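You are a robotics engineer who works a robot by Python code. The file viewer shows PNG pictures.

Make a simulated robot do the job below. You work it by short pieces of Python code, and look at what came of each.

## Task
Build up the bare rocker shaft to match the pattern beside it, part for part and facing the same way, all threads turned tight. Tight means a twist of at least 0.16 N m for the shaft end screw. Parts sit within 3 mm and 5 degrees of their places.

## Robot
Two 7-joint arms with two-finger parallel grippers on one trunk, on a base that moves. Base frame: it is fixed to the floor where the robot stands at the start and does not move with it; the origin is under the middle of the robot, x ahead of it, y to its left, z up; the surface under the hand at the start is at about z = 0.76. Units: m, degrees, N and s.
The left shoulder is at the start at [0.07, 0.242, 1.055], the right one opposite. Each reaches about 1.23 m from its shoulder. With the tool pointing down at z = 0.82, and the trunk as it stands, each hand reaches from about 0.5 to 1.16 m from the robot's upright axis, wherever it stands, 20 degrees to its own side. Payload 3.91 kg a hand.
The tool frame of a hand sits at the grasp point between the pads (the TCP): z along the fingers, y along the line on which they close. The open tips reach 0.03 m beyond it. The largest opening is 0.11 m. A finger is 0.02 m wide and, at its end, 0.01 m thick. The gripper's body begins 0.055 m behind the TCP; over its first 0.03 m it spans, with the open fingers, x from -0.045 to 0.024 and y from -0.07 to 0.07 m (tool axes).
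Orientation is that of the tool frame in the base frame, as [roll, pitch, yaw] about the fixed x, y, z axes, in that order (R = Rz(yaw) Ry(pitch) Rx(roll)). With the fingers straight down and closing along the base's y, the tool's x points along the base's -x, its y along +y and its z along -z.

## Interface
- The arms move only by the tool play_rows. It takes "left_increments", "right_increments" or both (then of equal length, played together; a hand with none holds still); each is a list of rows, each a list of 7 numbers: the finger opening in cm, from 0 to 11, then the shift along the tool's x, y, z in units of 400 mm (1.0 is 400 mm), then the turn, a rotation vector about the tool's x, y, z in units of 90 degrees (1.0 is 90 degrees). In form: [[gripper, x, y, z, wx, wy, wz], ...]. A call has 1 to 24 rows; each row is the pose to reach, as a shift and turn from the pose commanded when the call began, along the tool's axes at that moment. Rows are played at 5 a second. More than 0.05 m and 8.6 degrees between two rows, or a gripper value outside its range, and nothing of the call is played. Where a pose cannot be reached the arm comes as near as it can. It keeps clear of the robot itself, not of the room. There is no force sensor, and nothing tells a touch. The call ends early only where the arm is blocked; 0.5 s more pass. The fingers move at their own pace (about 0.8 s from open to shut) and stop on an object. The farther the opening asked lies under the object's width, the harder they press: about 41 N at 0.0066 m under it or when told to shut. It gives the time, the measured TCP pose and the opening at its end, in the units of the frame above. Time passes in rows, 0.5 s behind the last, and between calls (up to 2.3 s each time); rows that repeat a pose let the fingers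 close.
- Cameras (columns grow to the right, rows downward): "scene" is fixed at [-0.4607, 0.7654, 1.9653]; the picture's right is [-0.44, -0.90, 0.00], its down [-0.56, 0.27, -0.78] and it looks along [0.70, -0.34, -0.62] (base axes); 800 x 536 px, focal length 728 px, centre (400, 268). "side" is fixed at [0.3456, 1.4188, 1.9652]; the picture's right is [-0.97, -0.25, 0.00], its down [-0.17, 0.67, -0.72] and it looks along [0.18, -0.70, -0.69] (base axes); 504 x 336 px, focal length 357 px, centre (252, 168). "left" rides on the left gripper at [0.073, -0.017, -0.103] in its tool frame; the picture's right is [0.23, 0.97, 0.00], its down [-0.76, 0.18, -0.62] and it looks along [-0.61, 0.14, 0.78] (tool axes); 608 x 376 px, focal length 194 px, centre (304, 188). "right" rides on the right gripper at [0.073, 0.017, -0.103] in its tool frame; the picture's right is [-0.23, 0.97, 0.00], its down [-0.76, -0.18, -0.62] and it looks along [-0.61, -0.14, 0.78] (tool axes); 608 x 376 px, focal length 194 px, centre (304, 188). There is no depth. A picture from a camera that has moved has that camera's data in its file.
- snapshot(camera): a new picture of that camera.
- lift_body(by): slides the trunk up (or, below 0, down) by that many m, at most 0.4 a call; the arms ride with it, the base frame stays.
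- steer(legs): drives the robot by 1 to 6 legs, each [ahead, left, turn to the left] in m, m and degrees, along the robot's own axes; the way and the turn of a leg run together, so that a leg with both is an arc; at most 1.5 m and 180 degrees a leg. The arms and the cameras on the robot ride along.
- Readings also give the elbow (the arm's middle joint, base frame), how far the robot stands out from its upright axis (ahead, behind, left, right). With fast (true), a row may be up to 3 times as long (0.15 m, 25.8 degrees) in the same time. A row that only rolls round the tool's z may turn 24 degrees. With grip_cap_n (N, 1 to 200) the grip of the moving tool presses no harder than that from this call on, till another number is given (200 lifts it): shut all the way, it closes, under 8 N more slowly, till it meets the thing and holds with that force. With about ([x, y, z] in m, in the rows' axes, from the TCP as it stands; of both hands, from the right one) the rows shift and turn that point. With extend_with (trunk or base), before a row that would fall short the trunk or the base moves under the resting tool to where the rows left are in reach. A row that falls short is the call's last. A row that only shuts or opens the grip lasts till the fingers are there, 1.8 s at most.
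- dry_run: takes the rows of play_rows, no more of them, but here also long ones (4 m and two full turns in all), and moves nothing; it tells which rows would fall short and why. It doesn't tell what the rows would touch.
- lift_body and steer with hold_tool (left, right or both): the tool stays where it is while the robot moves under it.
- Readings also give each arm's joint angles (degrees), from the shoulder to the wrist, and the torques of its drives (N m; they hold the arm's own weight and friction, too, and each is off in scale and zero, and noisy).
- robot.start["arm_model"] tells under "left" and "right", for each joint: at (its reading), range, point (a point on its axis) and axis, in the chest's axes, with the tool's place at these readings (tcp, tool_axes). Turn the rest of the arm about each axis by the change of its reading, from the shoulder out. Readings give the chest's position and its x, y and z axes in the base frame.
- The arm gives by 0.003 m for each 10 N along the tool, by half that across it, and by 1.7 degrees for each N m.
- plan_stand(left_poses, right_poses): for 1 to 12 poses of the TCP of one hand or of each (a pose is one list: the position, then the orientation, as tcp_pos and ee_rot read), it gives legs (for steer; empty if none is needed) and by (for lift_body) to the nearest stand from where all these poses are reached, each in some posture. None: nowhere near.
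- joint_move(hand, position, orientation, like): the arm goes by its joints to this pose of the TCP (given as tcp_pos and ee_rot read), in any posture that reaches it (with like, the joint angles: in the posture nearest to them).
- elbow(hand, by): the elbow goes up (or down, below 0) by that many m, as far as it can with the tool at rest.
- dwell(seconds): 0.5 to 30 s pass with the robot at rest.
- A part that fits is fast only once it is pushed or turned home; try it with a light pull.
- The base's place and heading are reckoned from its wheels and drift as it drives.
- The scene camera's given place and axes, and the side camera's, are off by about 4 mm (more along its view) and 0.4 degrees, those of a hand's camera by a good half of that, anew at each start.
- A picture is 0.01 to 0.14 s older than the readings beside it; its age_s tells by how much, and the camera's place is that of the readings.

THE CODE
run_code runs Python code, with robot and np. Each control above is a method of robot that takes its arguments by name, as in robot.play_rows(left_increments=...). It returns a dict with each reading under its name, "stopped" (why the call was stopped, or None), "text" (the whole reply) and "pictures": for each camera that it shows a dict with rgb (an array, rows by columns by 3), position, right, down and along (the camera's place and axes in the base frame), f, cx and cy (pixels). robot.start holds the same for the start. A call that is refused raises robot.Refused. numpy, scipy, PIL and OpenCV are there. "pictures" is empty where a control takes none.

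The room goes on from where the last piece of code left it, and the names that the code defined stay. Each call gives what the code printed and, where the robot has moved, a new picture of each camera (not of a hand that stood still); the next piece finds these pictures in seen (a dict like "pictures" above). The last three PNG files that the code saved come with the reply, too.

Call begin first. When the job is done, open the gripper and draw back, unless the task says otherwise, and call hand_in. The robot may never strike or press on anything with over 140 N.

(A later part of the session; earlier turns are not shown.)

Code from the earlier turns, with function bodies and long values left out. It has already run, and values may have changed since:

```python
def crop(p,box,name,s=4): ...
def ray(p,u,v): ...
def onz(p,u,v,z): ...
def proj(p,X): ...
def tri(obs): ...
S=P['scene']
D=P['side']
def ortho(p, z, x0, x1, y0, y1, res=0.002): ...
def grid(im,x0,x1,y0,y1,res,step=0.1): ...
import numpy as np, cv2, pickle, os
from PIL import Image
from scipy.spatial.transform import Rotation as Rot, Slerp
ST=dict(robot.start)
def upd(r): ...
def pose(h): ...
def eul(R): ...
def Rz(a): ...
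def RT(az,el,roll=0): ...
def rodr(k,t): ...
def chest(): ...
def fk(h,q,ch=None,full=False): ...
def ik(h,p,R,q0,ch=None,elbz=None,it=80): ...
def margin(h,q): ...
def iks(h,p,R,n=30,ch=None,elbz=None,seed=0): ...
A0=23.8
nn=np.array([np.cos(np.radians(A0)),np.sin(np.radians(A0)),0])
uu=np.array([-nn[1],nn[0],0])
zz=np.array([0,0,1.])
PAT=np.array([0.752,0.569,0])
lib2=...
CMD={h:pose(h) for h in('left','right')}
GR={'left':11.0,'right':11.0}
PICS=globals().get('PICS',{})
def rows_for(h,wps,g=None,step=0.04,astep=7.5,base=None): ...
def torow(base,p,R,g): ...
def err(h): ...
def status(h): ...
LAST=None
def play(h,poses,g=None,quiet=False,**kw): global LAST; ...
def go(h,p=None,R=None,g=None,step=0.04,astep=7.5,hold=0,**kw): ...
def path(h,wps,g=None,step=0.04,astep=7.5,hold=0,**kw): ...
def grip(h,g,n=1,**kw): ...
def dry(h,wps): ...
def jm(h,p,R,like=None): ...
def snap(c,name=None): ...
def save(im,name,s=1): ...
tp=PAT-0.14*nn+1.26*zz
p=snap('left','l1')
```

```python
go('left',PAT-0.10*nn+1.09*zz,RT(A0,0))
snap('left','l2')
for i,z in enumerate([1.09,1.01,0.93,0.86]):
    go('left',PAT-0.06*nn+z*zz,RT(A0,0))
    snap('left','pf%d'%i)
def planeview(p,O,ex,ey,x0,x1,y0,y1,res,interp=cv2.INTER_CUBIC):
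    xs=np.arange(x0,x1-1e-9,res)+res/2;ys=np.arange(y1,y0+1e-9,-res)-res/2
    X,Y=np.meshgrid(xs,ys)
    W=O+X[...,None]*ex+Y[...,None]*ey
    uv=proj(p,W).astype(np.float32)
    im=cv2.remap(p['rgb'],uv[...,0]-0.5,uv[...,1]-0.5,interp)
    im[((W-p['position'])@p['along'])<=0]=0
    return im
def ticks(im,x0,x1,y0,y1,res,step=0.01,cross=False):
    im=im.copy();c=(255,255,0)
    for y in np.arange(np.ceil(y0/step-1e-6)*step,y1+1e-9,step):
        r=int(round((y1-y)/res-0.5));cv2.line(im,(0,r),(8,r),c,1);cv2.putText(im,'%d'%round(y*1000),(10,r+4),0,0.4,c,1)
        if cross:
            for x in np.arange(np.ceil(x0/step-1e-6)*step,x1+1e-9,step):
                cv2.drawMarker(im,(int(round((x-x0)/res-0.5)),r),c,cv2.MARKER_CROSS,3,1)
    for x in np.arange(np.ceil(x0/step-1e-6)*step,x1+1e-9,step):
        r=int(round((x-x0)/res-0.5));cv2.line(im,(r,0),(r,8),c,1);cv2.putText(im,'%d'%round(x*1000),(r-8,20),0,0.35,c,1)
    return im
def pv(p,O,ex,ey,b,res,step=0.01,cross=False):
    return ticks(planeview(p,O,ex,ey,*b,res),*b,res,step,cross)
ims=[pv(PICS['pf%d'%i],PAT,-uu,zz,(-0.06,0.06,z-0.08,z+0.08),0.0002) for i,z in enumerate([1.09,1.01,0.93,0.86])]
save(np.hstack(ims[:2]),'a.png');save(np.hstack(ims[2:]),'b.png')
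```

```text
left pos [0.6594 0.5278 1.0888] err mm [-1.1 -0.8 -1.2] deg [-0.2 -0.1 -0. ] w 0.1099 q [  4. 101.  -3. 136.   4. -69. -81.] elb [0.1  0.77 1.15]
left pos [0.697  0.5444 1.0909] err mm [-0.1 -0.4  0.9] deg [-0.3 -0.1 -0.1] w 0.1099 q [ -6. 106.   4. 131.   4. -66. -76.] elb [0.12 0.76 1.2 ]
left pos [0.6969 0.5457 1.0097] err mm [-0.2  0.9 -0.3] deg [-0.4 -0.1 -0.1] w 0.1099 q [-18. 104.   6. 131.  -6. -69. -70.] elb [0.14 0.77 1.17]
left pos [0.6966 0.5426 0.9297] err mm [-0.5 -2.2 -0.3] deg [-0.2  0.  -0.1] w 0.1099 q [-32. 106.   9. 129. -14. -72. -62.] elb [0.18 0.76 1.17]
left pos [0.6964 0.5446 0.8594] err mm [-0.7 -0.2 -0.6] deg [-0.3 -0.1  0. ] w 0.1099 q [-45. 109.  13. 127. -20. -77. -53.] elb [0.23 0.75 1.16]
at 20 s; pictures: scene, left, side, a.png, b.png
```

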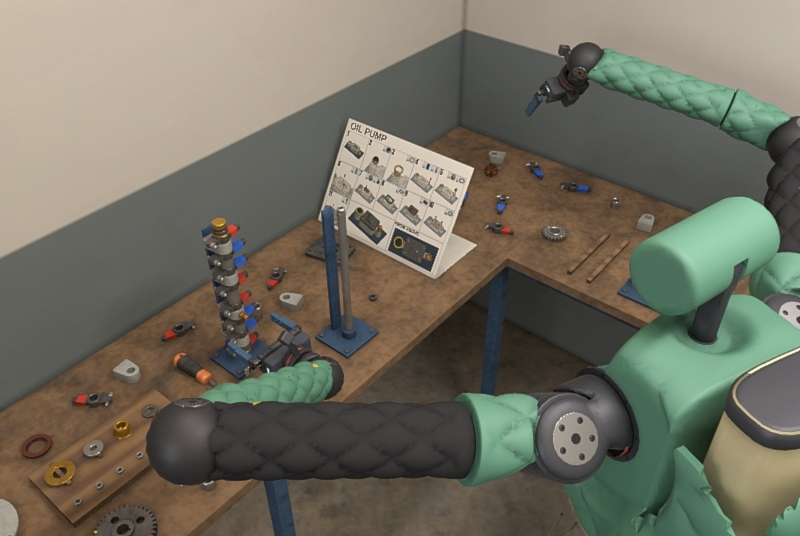

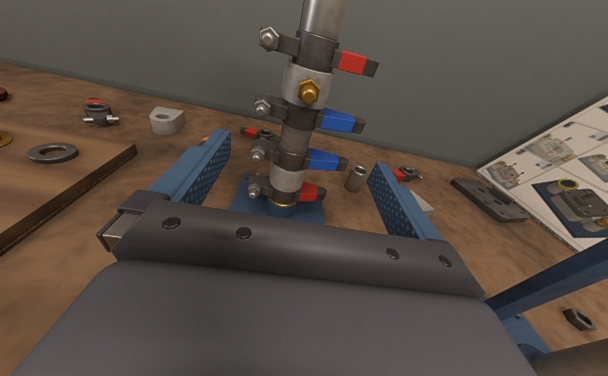

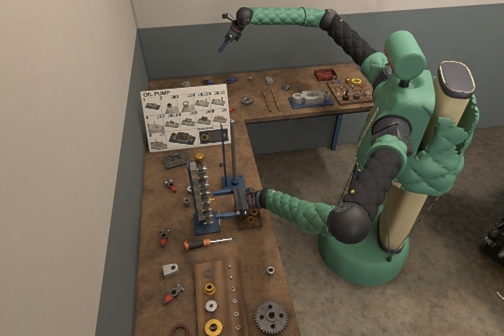

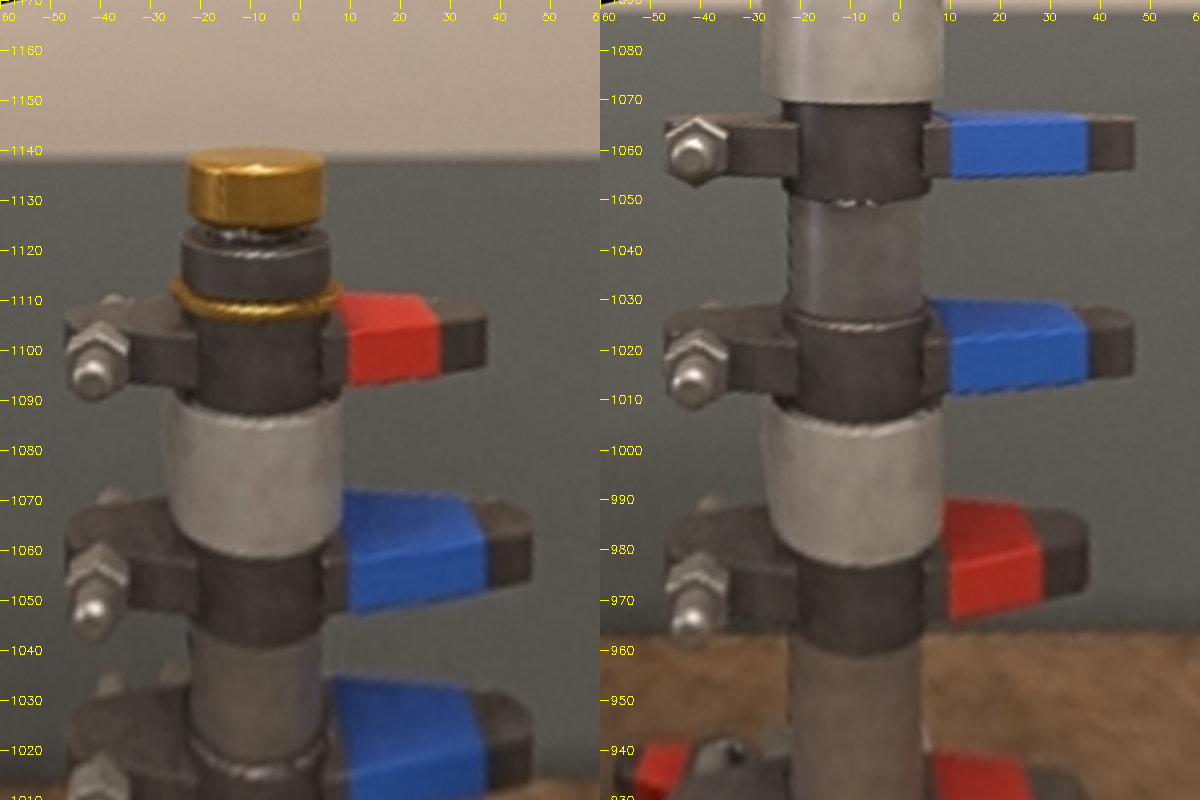

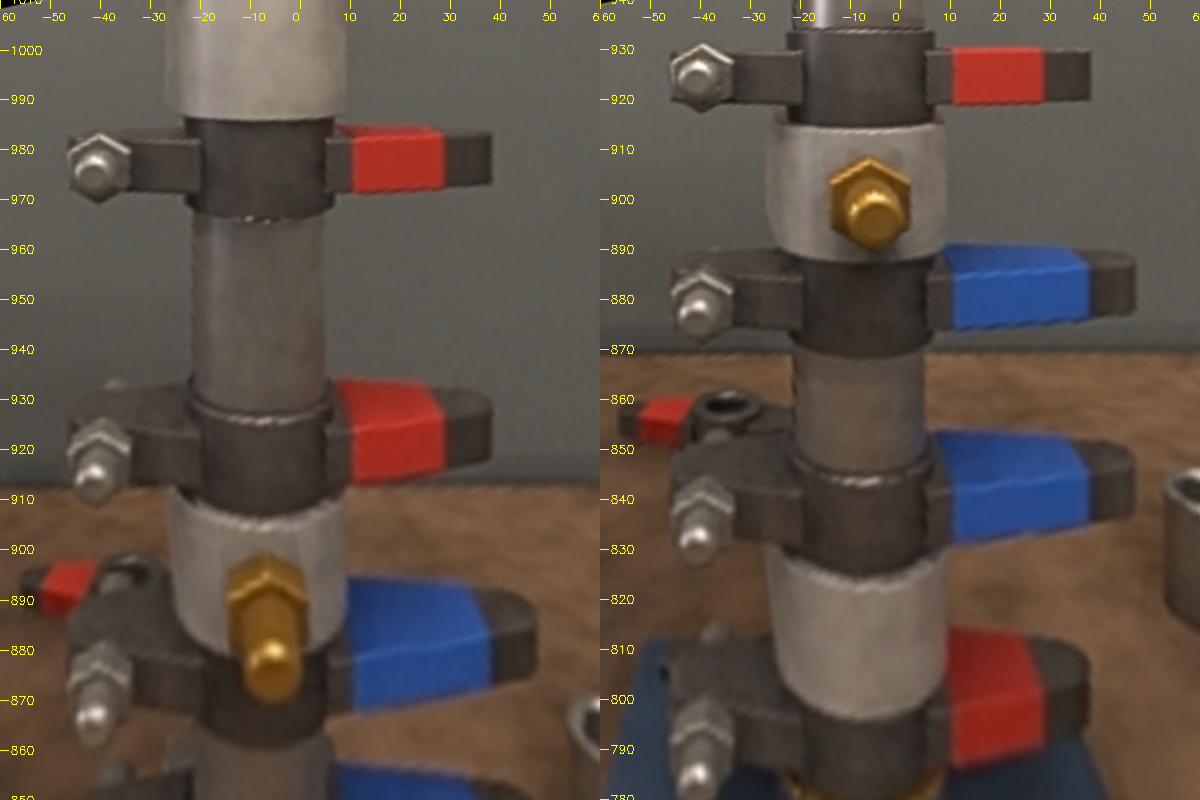

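```python
PAT=PAT+0.0085*uu
def dirv(az): return np.array([np.cos(np.radians(az)),np.sin(np.radians(az)),0])
go('left',PAT-0.11*nn+0.92*zz,RT(A0,0))
wps=[(PAT-0.11*dirv(A0-a)+0.92*zz,RT(A0-a,0)) for a in(15,30,45)]
path('left',wps);snap('left','p45')
wps=[(PAT-0.11*dirv(A0-a)+0.92*zz,RT(A0-a,0)) for a in(60,75,90)]
path('left',wps)
zs=[0.86,0.98,1.09]
for i,z in enumerate(zs):
    go('left',PAT+0.085*uu+0.01*nn+z*zz,RT(A0-90,0));snap('left','ps%d'%i)
ims=[pv(PICS['ps%d'%i],PAT,-nn,zz,(-0.06,0.05,z-0.10,z+0.09),0.0002) for i,z in enumerate(zs)]
save(np.hstack(ims),'a.png')
```

```text
left pos [0.6461 0.5326 0.9191] err mm [-1.8  0.2 -0.9] deg [-0.2  0.   0.1] w 0.1099 q [-24.  96.   2. 135. -18. -73. -70.] elb [0.12 0.78 1.09]
left pos [0.6459 0.6152 0.9193] err mm [-0.1 -1.4 -0.7] deg [-0.2 -0.1 -0. ] w 0.1099 q [  6. 112. -41. 118. -91. -41.   6.] elb [0.08 0.75 1.24]
left pos [0.7058 0.6764 0.918 ] err mm [ 1.6 -1.  -2. ] deg [-0.2  0.2  0.2] w 0.1099 q [ -34.  111.   -3.   83. -145.  -78.   55.] elb [0.21 0.75 1.19]
left pos [0.7233 0.6585 0.8591] err mm [-0.1 -0.1 -0.9] deg [-0.2  0.2  0. ] w 0.1099 q [ -48.  113.    5.   81. -142.  -78.   49.] elb [0.25 0.74 1.17]
left pos [0.724  0.6591 0.9807] err mm [0.6 0.5 0.7] deg [ 0.1  0.1 -0.1] w 0.1099 q [ -29.  113.   -3.   84. -145.  -76.   59.] elb [0.21 0.74 1.22]
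left pos [0.7224 0.6576 1.0903] err mm [-1.  -1.   0.3] deg [0.2 0.2 0.1] w 0.1099 q [ -18.  117.   -8.   85. -144.  -76.   67.] elb [0.18 0.73 1.27]
at 29 s; pictures: scene, left, side, a.png
```

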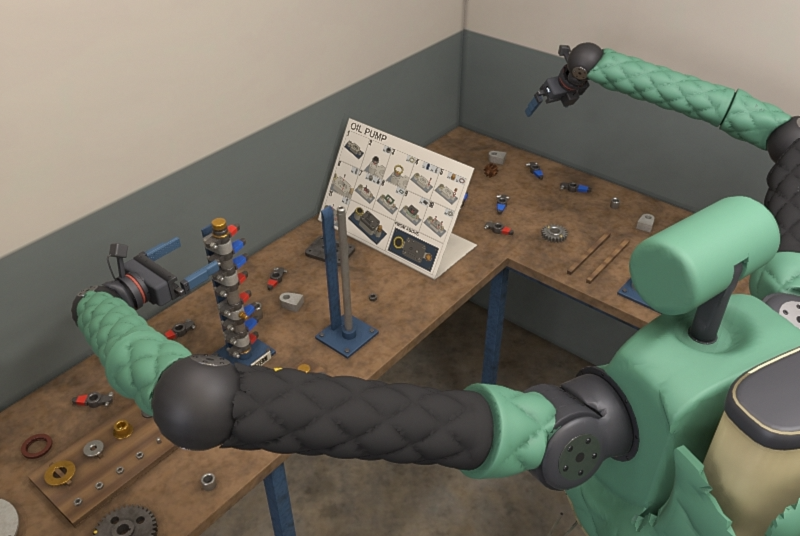

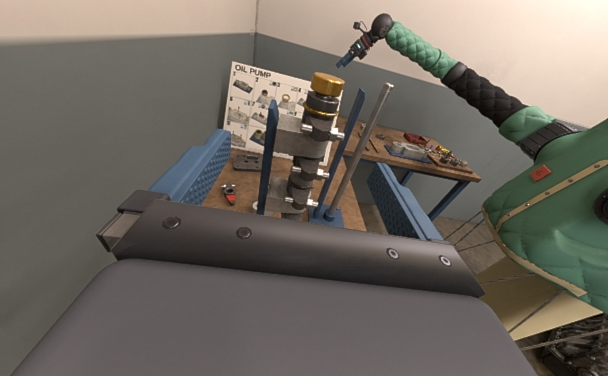

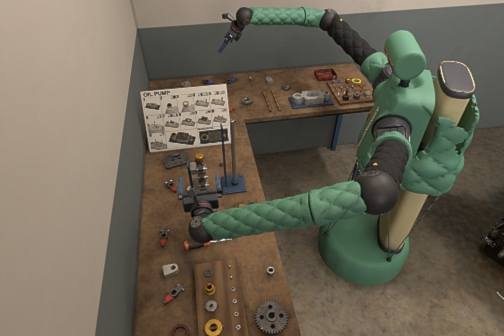

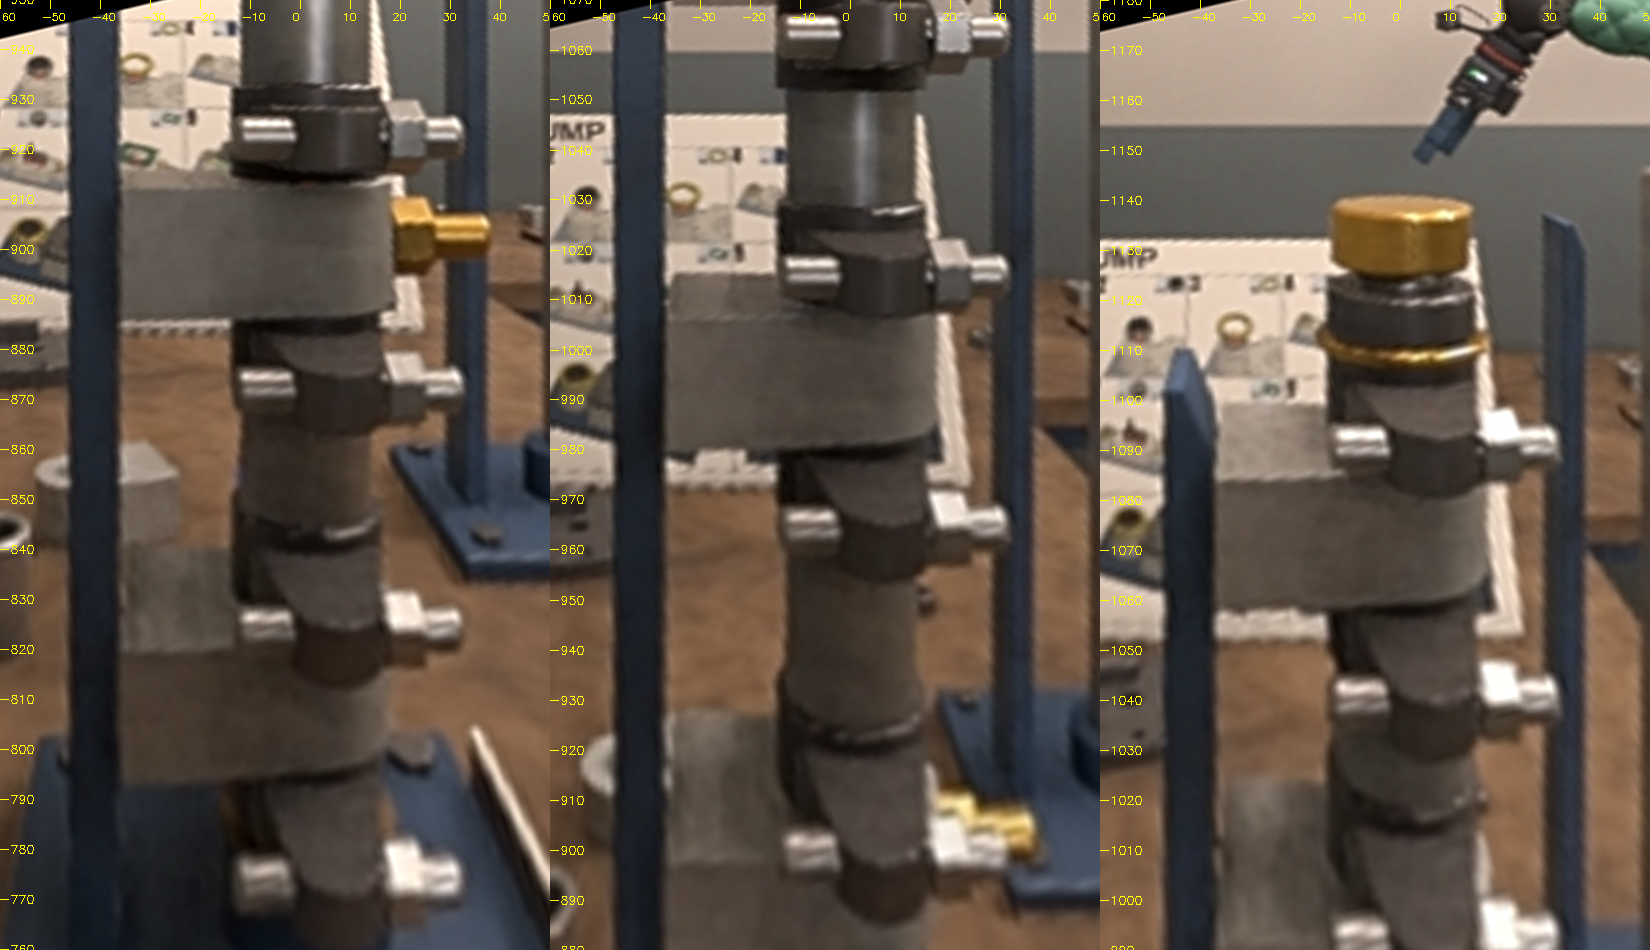

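```python
go('left',PAT+0.10*uu+1.22*zz,RT(A0-90,10))
go('left',PAT+0.0*uu+1.21*zz,RT(A0-90,45));snap('left','pt0')
go('left',PAT-0.02*nn+1.21*zz,RT(A0-45,50));snap('left','pt1')
go('left',PAT+0.0*nn+1.21*zz,RT(A0,50));snap('left','pt2')
ims=[pv(PICS['pt%d'%i],PAT+1.10*zz,-uu,nn,(-0.07,0.07,-0.07,0.07),0.00028) for i in range(3)]
save(np.hstack(ims),'a.png')
save(PICS['pt2'],'b.png',2)
```

```text
left pos [0.707  0.6679 1.2195] err mm [-1.2 -0.4 -0.5] deg [-0.2 -0.1  0.2] w 0.1099 q [ -10.  128.  -14.   82. -145.  -80.   76.] elb [0.16 0.68 1.36]
left pos [0.7489 0.5754 1.2085] err mm [ 0.3 -1.4 -1.5] deg [-0.2 -0.1  0.1] w 0.1099 q [ -15.  147.  -15.   85. -160.  -71.   82.] elb [0.22 0.55 1.48]
left pos [0.7398 0.5743 1.2091] err mm [ 9.5  5.6 -0.9] deg [ -3.1  -2.8 -23.1] w 0.1099 q [  -8.  147.  -16.   94. -164.  -53.  100.] elb [0.17 0.55 1.49]
left pos [0.7432 0.5753 1.2059] err mm [-5.4 -1.5 -4.1] deg [ -2.3  -4.9 -60.3] w 0.1099 q [  -7.  147.  -16.   96. -164.  -47.  106.] elb [0.16 0.55 1.49]
at 36 s; pictures: scene, left, side, a.png, b.png
```

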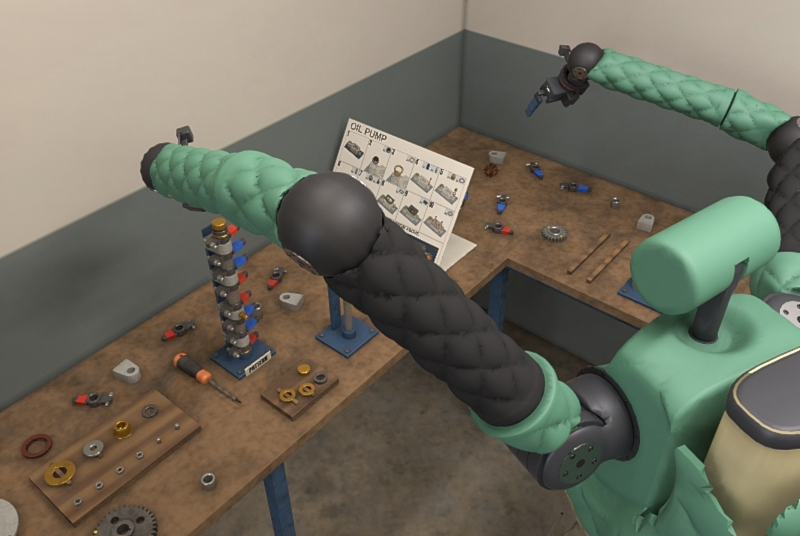

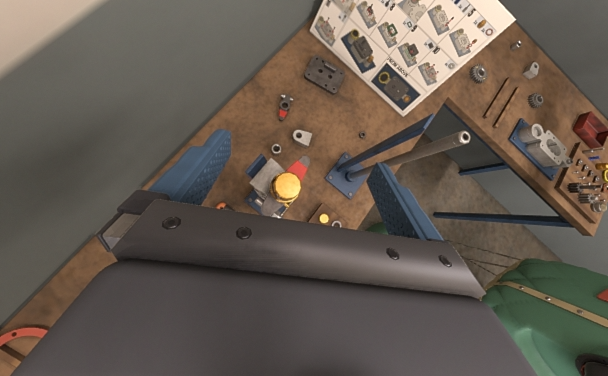

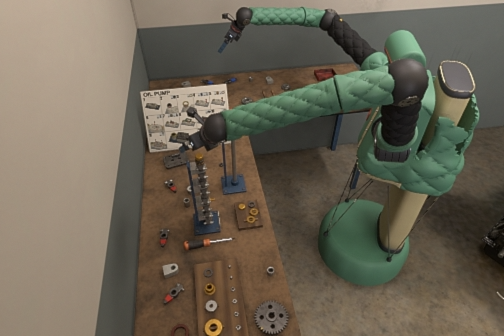

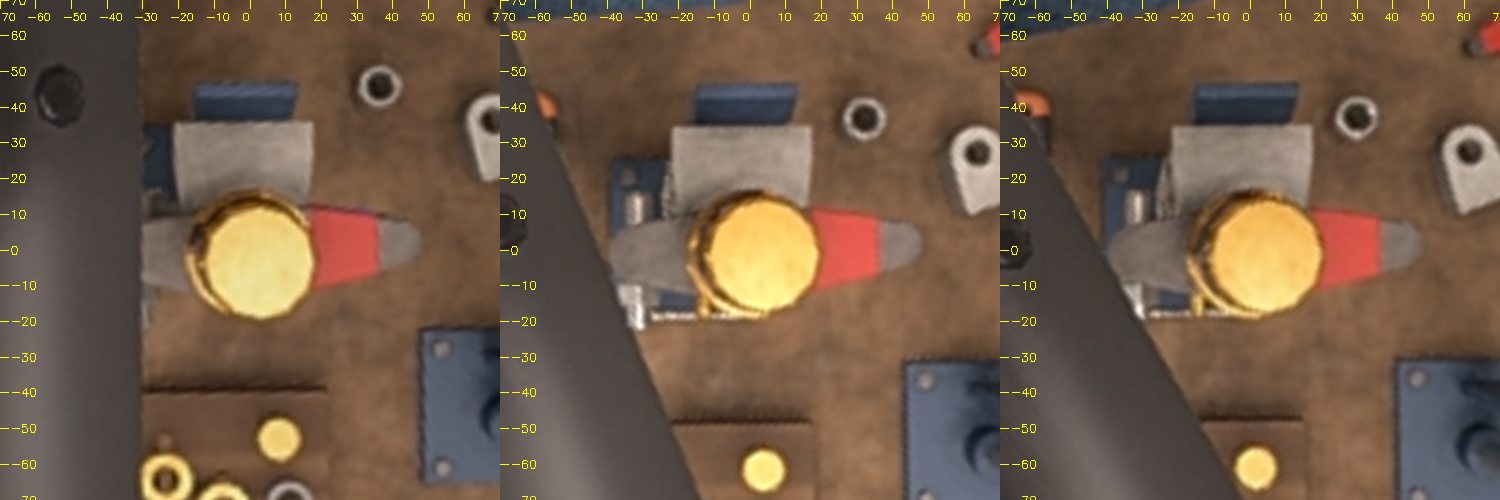

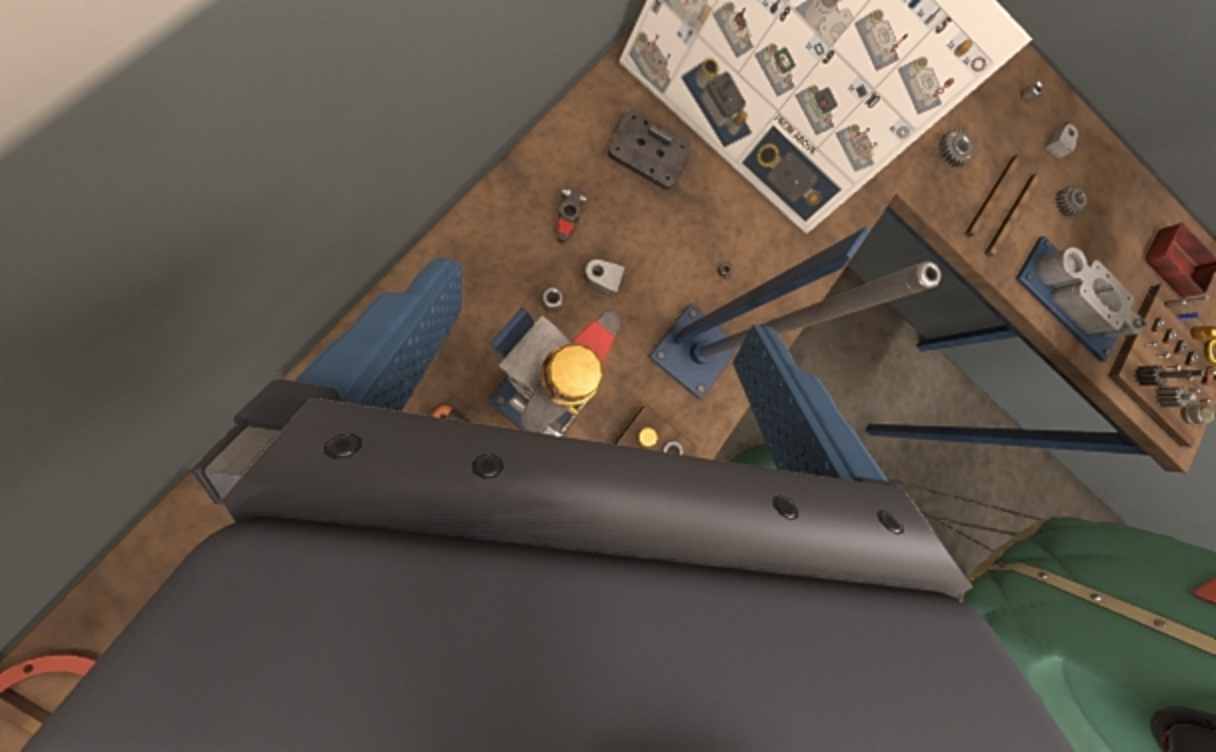

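```python
print(LAST['text']); print(LAST.keys())
```

```text
time: 35.9
left_tcp_pos: [0.7432, 0.5753, 1.2059]
left_ee_rot: [177.6, -44.9, -34.9]
left_grip_width: 0.1099
left_joint angles: [-7.2, 146.8, -16.3, 95.7, -164.0, -46.8, 106.3]
left_joint torques: [26.86, 27.33, 10.45, -15.81, 0.6, -0.06, -0.03]
left_elbow: [0.1596, 0.5468, 1.4938]
left hand out of reach, approached as far as the arm can: row 2 (row 2: joint 2, 5 at its end (1 is at the shoulder); short by 0.004 m and 8.0 degrees)
right_tcp_pos: [0.9495, -0.3616, 1.0994]
right_ee_rot: [179.8, -34.9, 0.2]
right_grip_width: 0.11
right_joint angles: [109.4, 50.6, -96.2, 88.4, 79.9, -71.4, -140.1]
right_joint torques: [45.67, -11.89, 27.37, -6.59, -0.62, 1.1, 0.01]
right_elbow: [0.4224, -0.6354, 1.174]
left joints allow a turn about the tool's z of: [270.0, -60.0]
trunk travel left (down, up): [-0.5, 0.44]
robot x, y, heading: [0.0004, 0.0021, 0.1]
stands out: [0.976, 0.27, 0.726, 0.723]
chest position: [0.008, -0.0003, 1.0543]
chest axes: [[1.0, -0.0001, -0.0082], [0.0001, 1.0, -0.0004], [0.0082, 0.0004, 1.0]]
dict_keys(['stopped', 'text', 'time', 'left_tcp_pos', 'left_ee_rot', 'left_grip_width', 'left_joint angles', 'left_joint torques', 'left_elbow', 'left hand out of reach, approached as far as the arm can', 'right_tcp_pos', 'right_ee_rot', 'right_grip_width', 'right_joint angles', 'right_joint torques', 'right_elbow', "left joints allow a turn about the tool's z of", 'trunk travel left (down, up)', 'robot x, y, heading', 'stands out', 'chest position', 'chest axes', 'pictures'])
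at 36 s; pictures: none, as the robot has not moved
```

```python
lib2=lib2.replace("""        if r['stopped']:
            print('STOPPED',r['stopped'])""","""        short=[k for k in r if 'reach' in k]
        if short:
            print('SHORT',[(k,r[k]) for k in short]);CMD[h]=pose(h);status(h);raise RuntimeError('short')
        if r['stopped']:
            print('STOPPED',r['stopped'])""")
_c,_g=CMD,GR
open('lib2.py','w').write(lib2); exec(lib2)
CMD['right']=_c['right']
go('left',pose('left')[0]+np.array([-0.08,0.05,0.02]))
for p,R in[((0.62,0.85,1.0),RT(45,60)),((0.62,0.85,1.0),RT(0,90)),((0.62,0.85,1.0),RT(90,90)),((0.62,0.85,1.0),RT(180,90))]:
    print(p)
    for o in iks('left',np.array(p),R,elbz=1.15)[:3]: print('  ',np.round(o[0]),np.round(o[1],2),round(o[2]))
```

```text
left pos [0.6626 0.6261 1.2268] err mm [-0.6  0.8  0.9] deg [-0.3 -0.5 -0.5] w 0.1099 q [   2.  147.  -25.   98. -164.  -52.  102.] elb [0.09 0.55 1.5 ]
(0.62, 0.85, 1.0)
   [  31.  101.  -29.   98. -103.   71.   52.] [0.05 0.77 1.15] 44
   [  31.  101.  -29.   98.   77.  -71. -128.] [0.05 0.77 1.15] 44
   [100.   1.  88.  98. -75. -74. 122.] [0.6  0.28 1.15] 24
(0.62, 0.85, 1.0)
   [100.   8.  86.  82. -99. -94.  89.] [0.59 0.35 1.15] 21
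   [-14. 100.  17.  82. -81.  94.  -5.] [0.13 0.77 1.15] 21
   [100.   8.  86.  82.  81.  94. -91.] [0.59 0.35 1.15] 21
(0.62, 0.85, 1.0)
   [-14. 100.  17.  82.  99. -94. -95.] [0.13 0.77 1.15] 21
   [-14. 100.  17.  82. -81.  94.  85.] [0.13 0.77 1.15] 21
   [100.   8.  86.  82.  81.  94.  -1.] [0.59 0.35 1.15] 21
(0.62, 0.85, 1.0)
   [-14. 100.  17.  82.  99. -94.  -5.] [0.13 0.77 1.15] 21
   [100.   8.  86.  82. -99. -94. -91.] [0.59 0.35 1.15] 21
   [100.   8.  86.  82.  81.  94.  89.] [0.59 0.35 1.15] 21
at 38 s; pictures: scene, left, side
```

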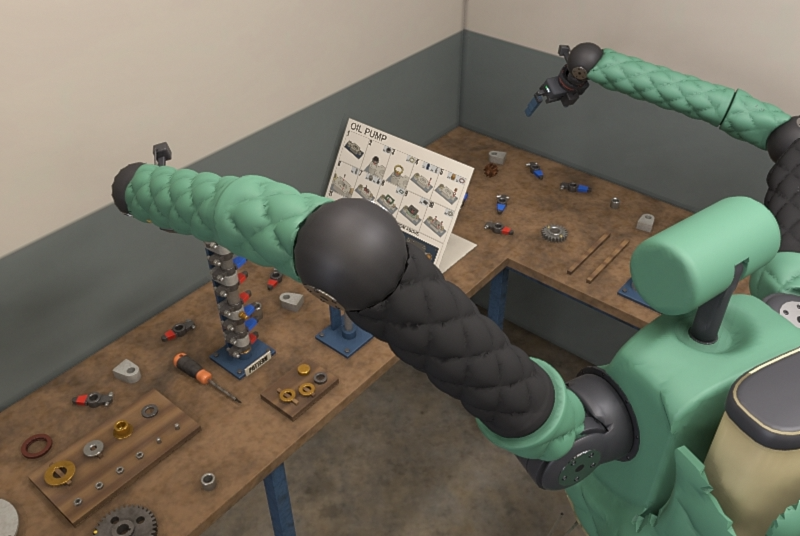

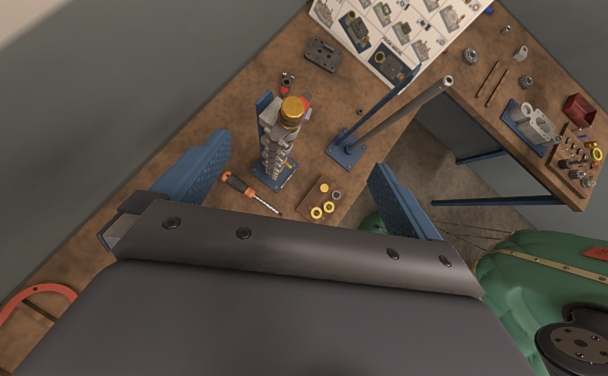

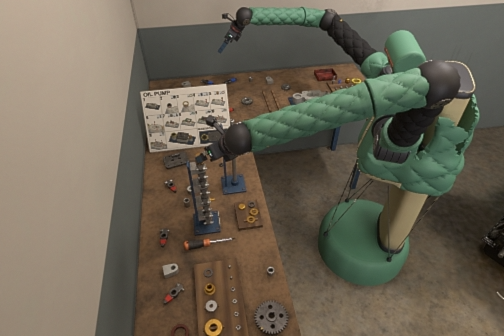

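```python
go('left',np.array([0.60,0.88,1.20]))
jm('left',np.array([0.62,0.90,1.05]),RT(0,85),like=[-14,100,17,82,-81,94,-5])
i=0
for p,az,el in[((0.62,0.90,0.95),0,80),((0.66,0.88,0.90),0,50),((0.66,0.88,0.92),-50,65),((0.66,0.88,0.95),-100,75),((0.66,0.86,0.90),-140,85),((0.64,0.88,0.98),-50,80),((0.66,0.88,0.90),50,60),((0.64,0.88,0.94),100,75),((0.64,0.88,0.90),150,85),((0.70,0.85,0.87),80,70),((0.74,0.86,0.86),30,55)]:
    # turn by way of the nearer azimuths
    go('left',np.array(p),RT(az,el),quiet=True);snap('left','cl%d'%i);i+=1
status('left')
b=(0.4,0.95,0.62,1.15)
ims=[ortho(PICS['cl%d'%i],0.76,*b,0.0014) for i in range(11)]
ims.append(ims[0]*0)
save(np.vstack([np.hstack(ims[k:k+4]) for k in(0,4,8)]),'a.png')
```

```text
left pos [0.6012 0.8811 1.2017] err mm [1.2 1.1 1.7] deg [-0.2  0.  -0.2] w 0.1099 q [  -6.  139.  -40.   73. -159.  -73.   87.] elb [0.14 0.62 1.44]
left pos [0.6201 0.9003 1.0496] err mm [ 0.1  0.3 -0.4] deg [-0.1 -0.2  0.3] w 0.1099 q [ -7. 100.  16.  77. -82.  95. -10.] elb [0.12 0.77 1.15]
left pos [0.7409 0.8588 0.8603] err mm [ 0.9 -1.2  0.3] deg [-0.  -0.  -0.1] w 0.1099 q [  38.   85.  -38.   88. -114.   61.   37.] elb [0.14 0.78 1.02]
at 68 s; pictures: scene, left, side, a.png
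```

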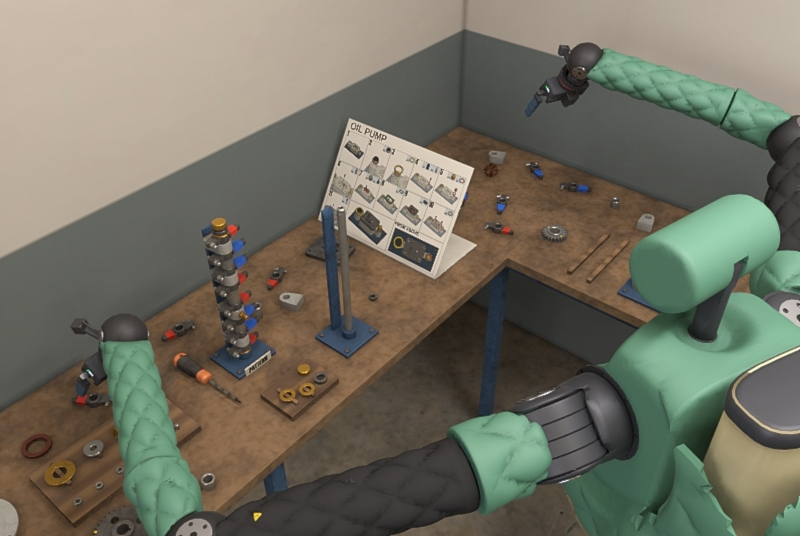

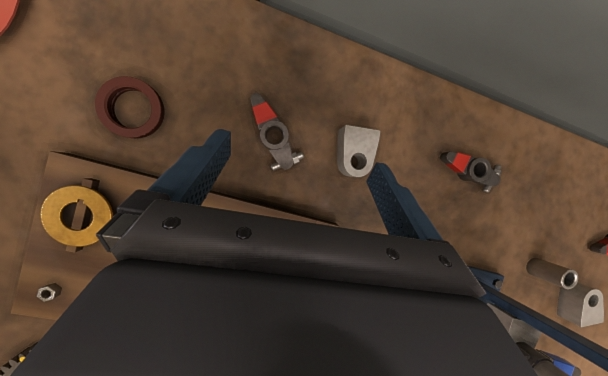

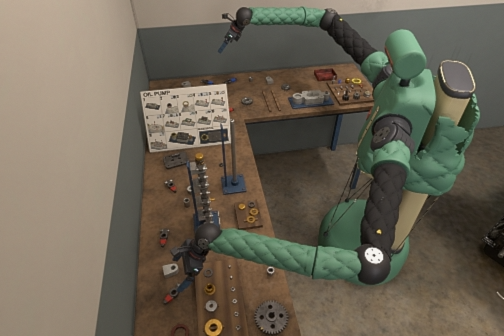

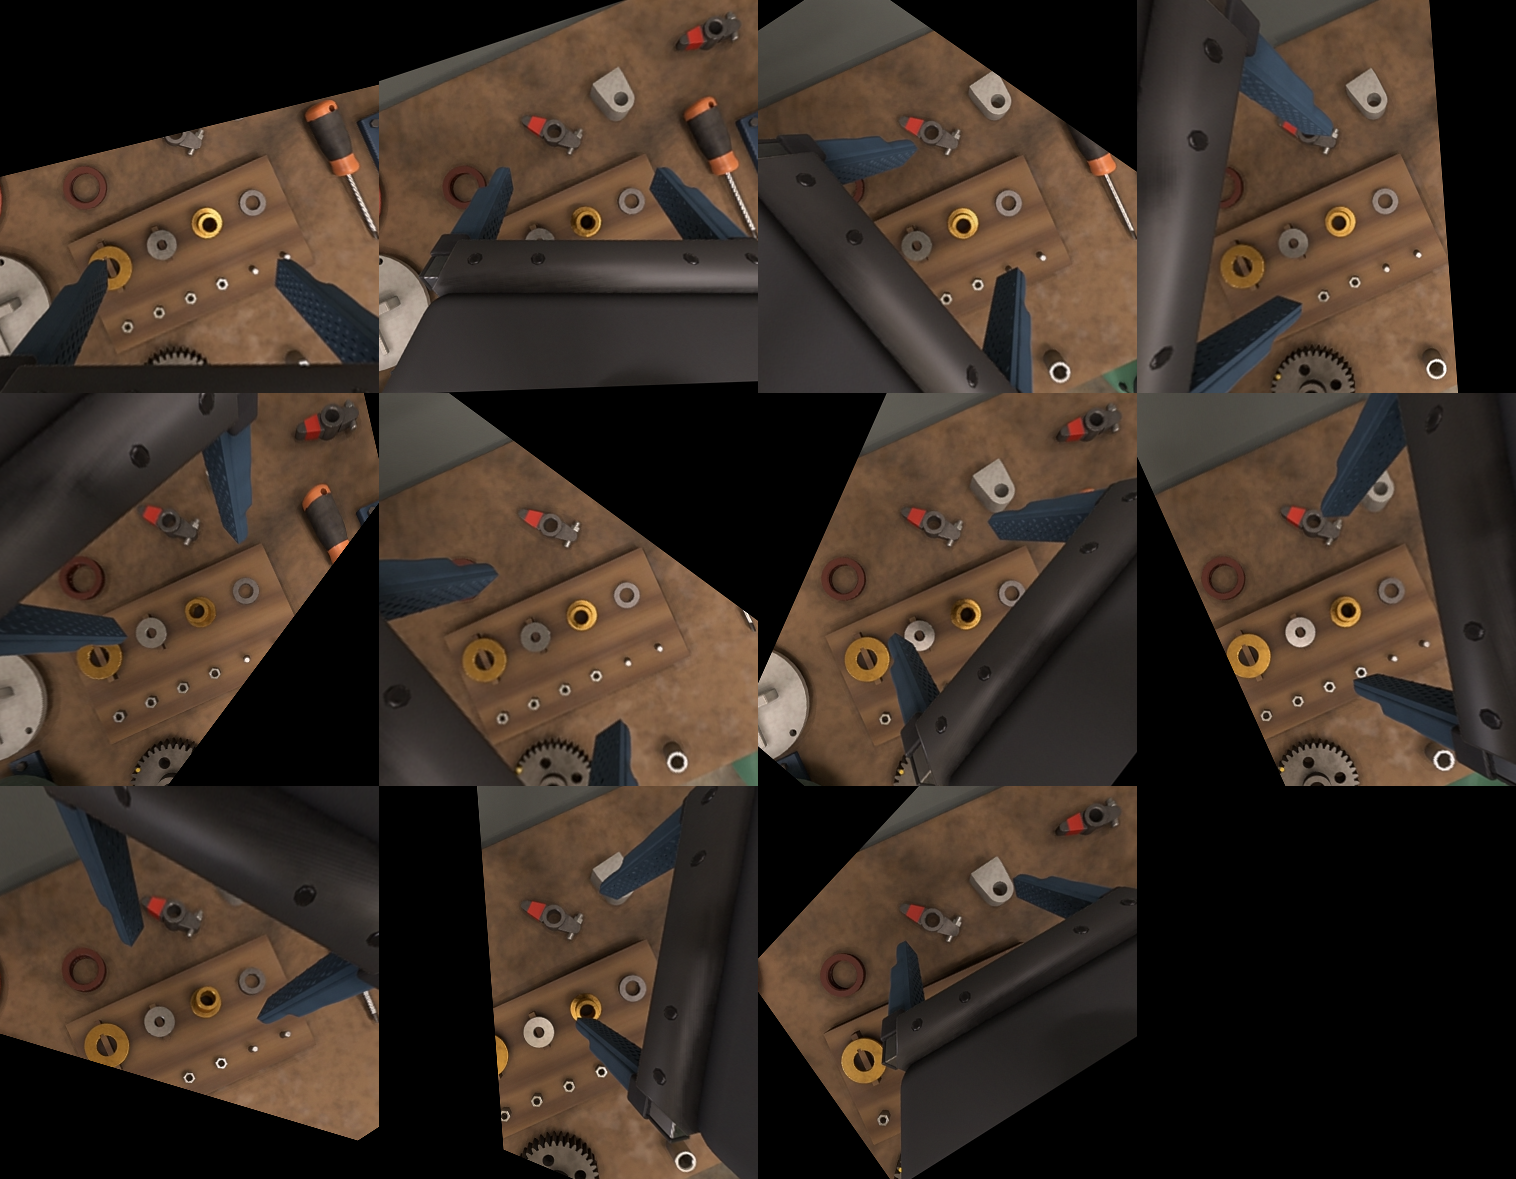

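```python
go('right',np.array([0.85,-0.42,1.02]),RT(0,70))
print([ (np.round(o[0]),np.round(o[1],2)) for o in iks('right',np.array([0.85,-0.42,1.02]),RT(0,80),elbz=1.15)[:4]])
```

```text
right pos [ 0.8496 -0.4203  1.0203] err mm [-0.4 -0.3  0.3] deg [-0.1 -0.1  0.1] w 0.11 q [ 108.   60.  -98.   97.   87.  -80. -142.] elb [ 0.36 -0.69  1.14]
[(array([108.,  56., -99.,  91., -86.,  88.,  35.]), array([ 0.39, -0.67,  1.15])), (array([ 108.,   56.,  -99.,   91.,   94.,  -88., -145.]), array([ 0.39, -0.67,  1.15])), (array([-65., 125.,  71.,  91., -82.,  83.,  34.]), array([ 0.38, -0.67,  1.19]))]
at 71 s; pictures: scene, right, side
```

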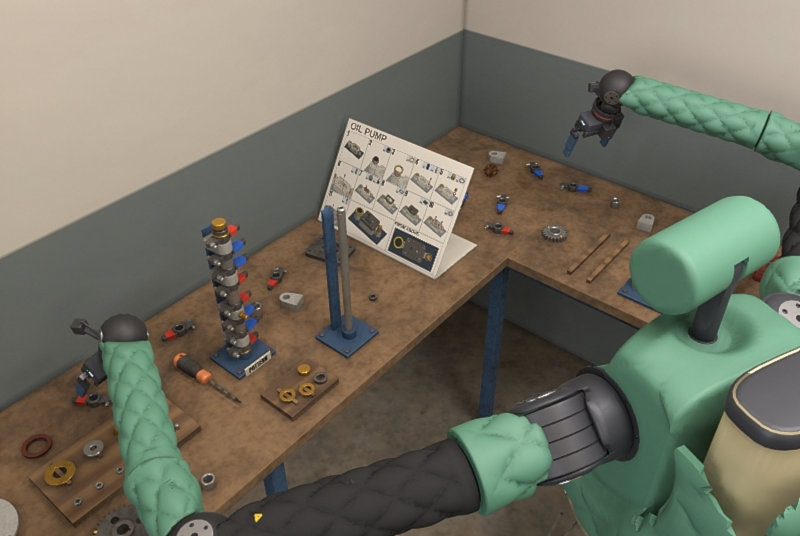

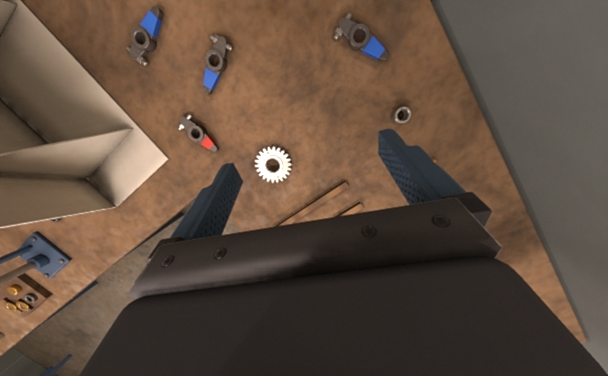

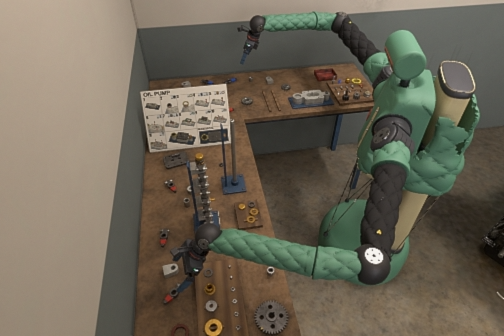

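```python
jm('right',np.array([0.85,-0.42,1.02]),RT(0,80),like=[108,56,-99,91,-86,88,35])
i=0
for p,az,el in[((0.88,-0.42,0.95),0,80),((0.92,-0.42,0.90),0,50),((0.92,-0.42,0.92),-50,65),((0.90,-0.42,0.95),-100,78),((0.90,-0.42,0.88),-110,85),((0.90,-0.42,0.98),-40,80),((0.92,-0.42,0.90),50,60),((0.90,-0.42,0.94),100,75),((0.90,-0.42,0.90),150,85),((0.94,-0.38,0.87),80,70),((0.97,-0.36,0.86),20,55)]:
    go('right',np.array(p),RT(az,el),quiet=True);snap('right','cr%d'%i);i+=1
status('right')
b=(0.68,1.21,-0.68,-0.15)
ims=[ortho(PICS['cr%d'%i],0.76,*b,0.0014) for i in range(11)]
ims.append(ims[0]*0)
save(np.vstack([np.hstack(ims[k:k+4]) for k in(0,4,8)]),'a.png')
```

```text
right pos [ 0.8488 -0.4204  1.0201] err mm [-1.2 -0.4  0.1] deg [-0.1  0.1  0.3] w 0.11 q [108.  57. -98.  92. -86.  88.  34.] elb [ 0.38 -0.68  1.15]
right pos [ 0.9699 -0.3604  0.8615] err mm [-0.1 -0.4  1.5] deg [ 0.1 -0.2 -0.2] w 0.11 q [  86.   53.  -88.   87. -102.   55.   18.] elb [ 0.43 -0.65  1.03]
at 100 s; pictures: scene, right, side, a.png
```

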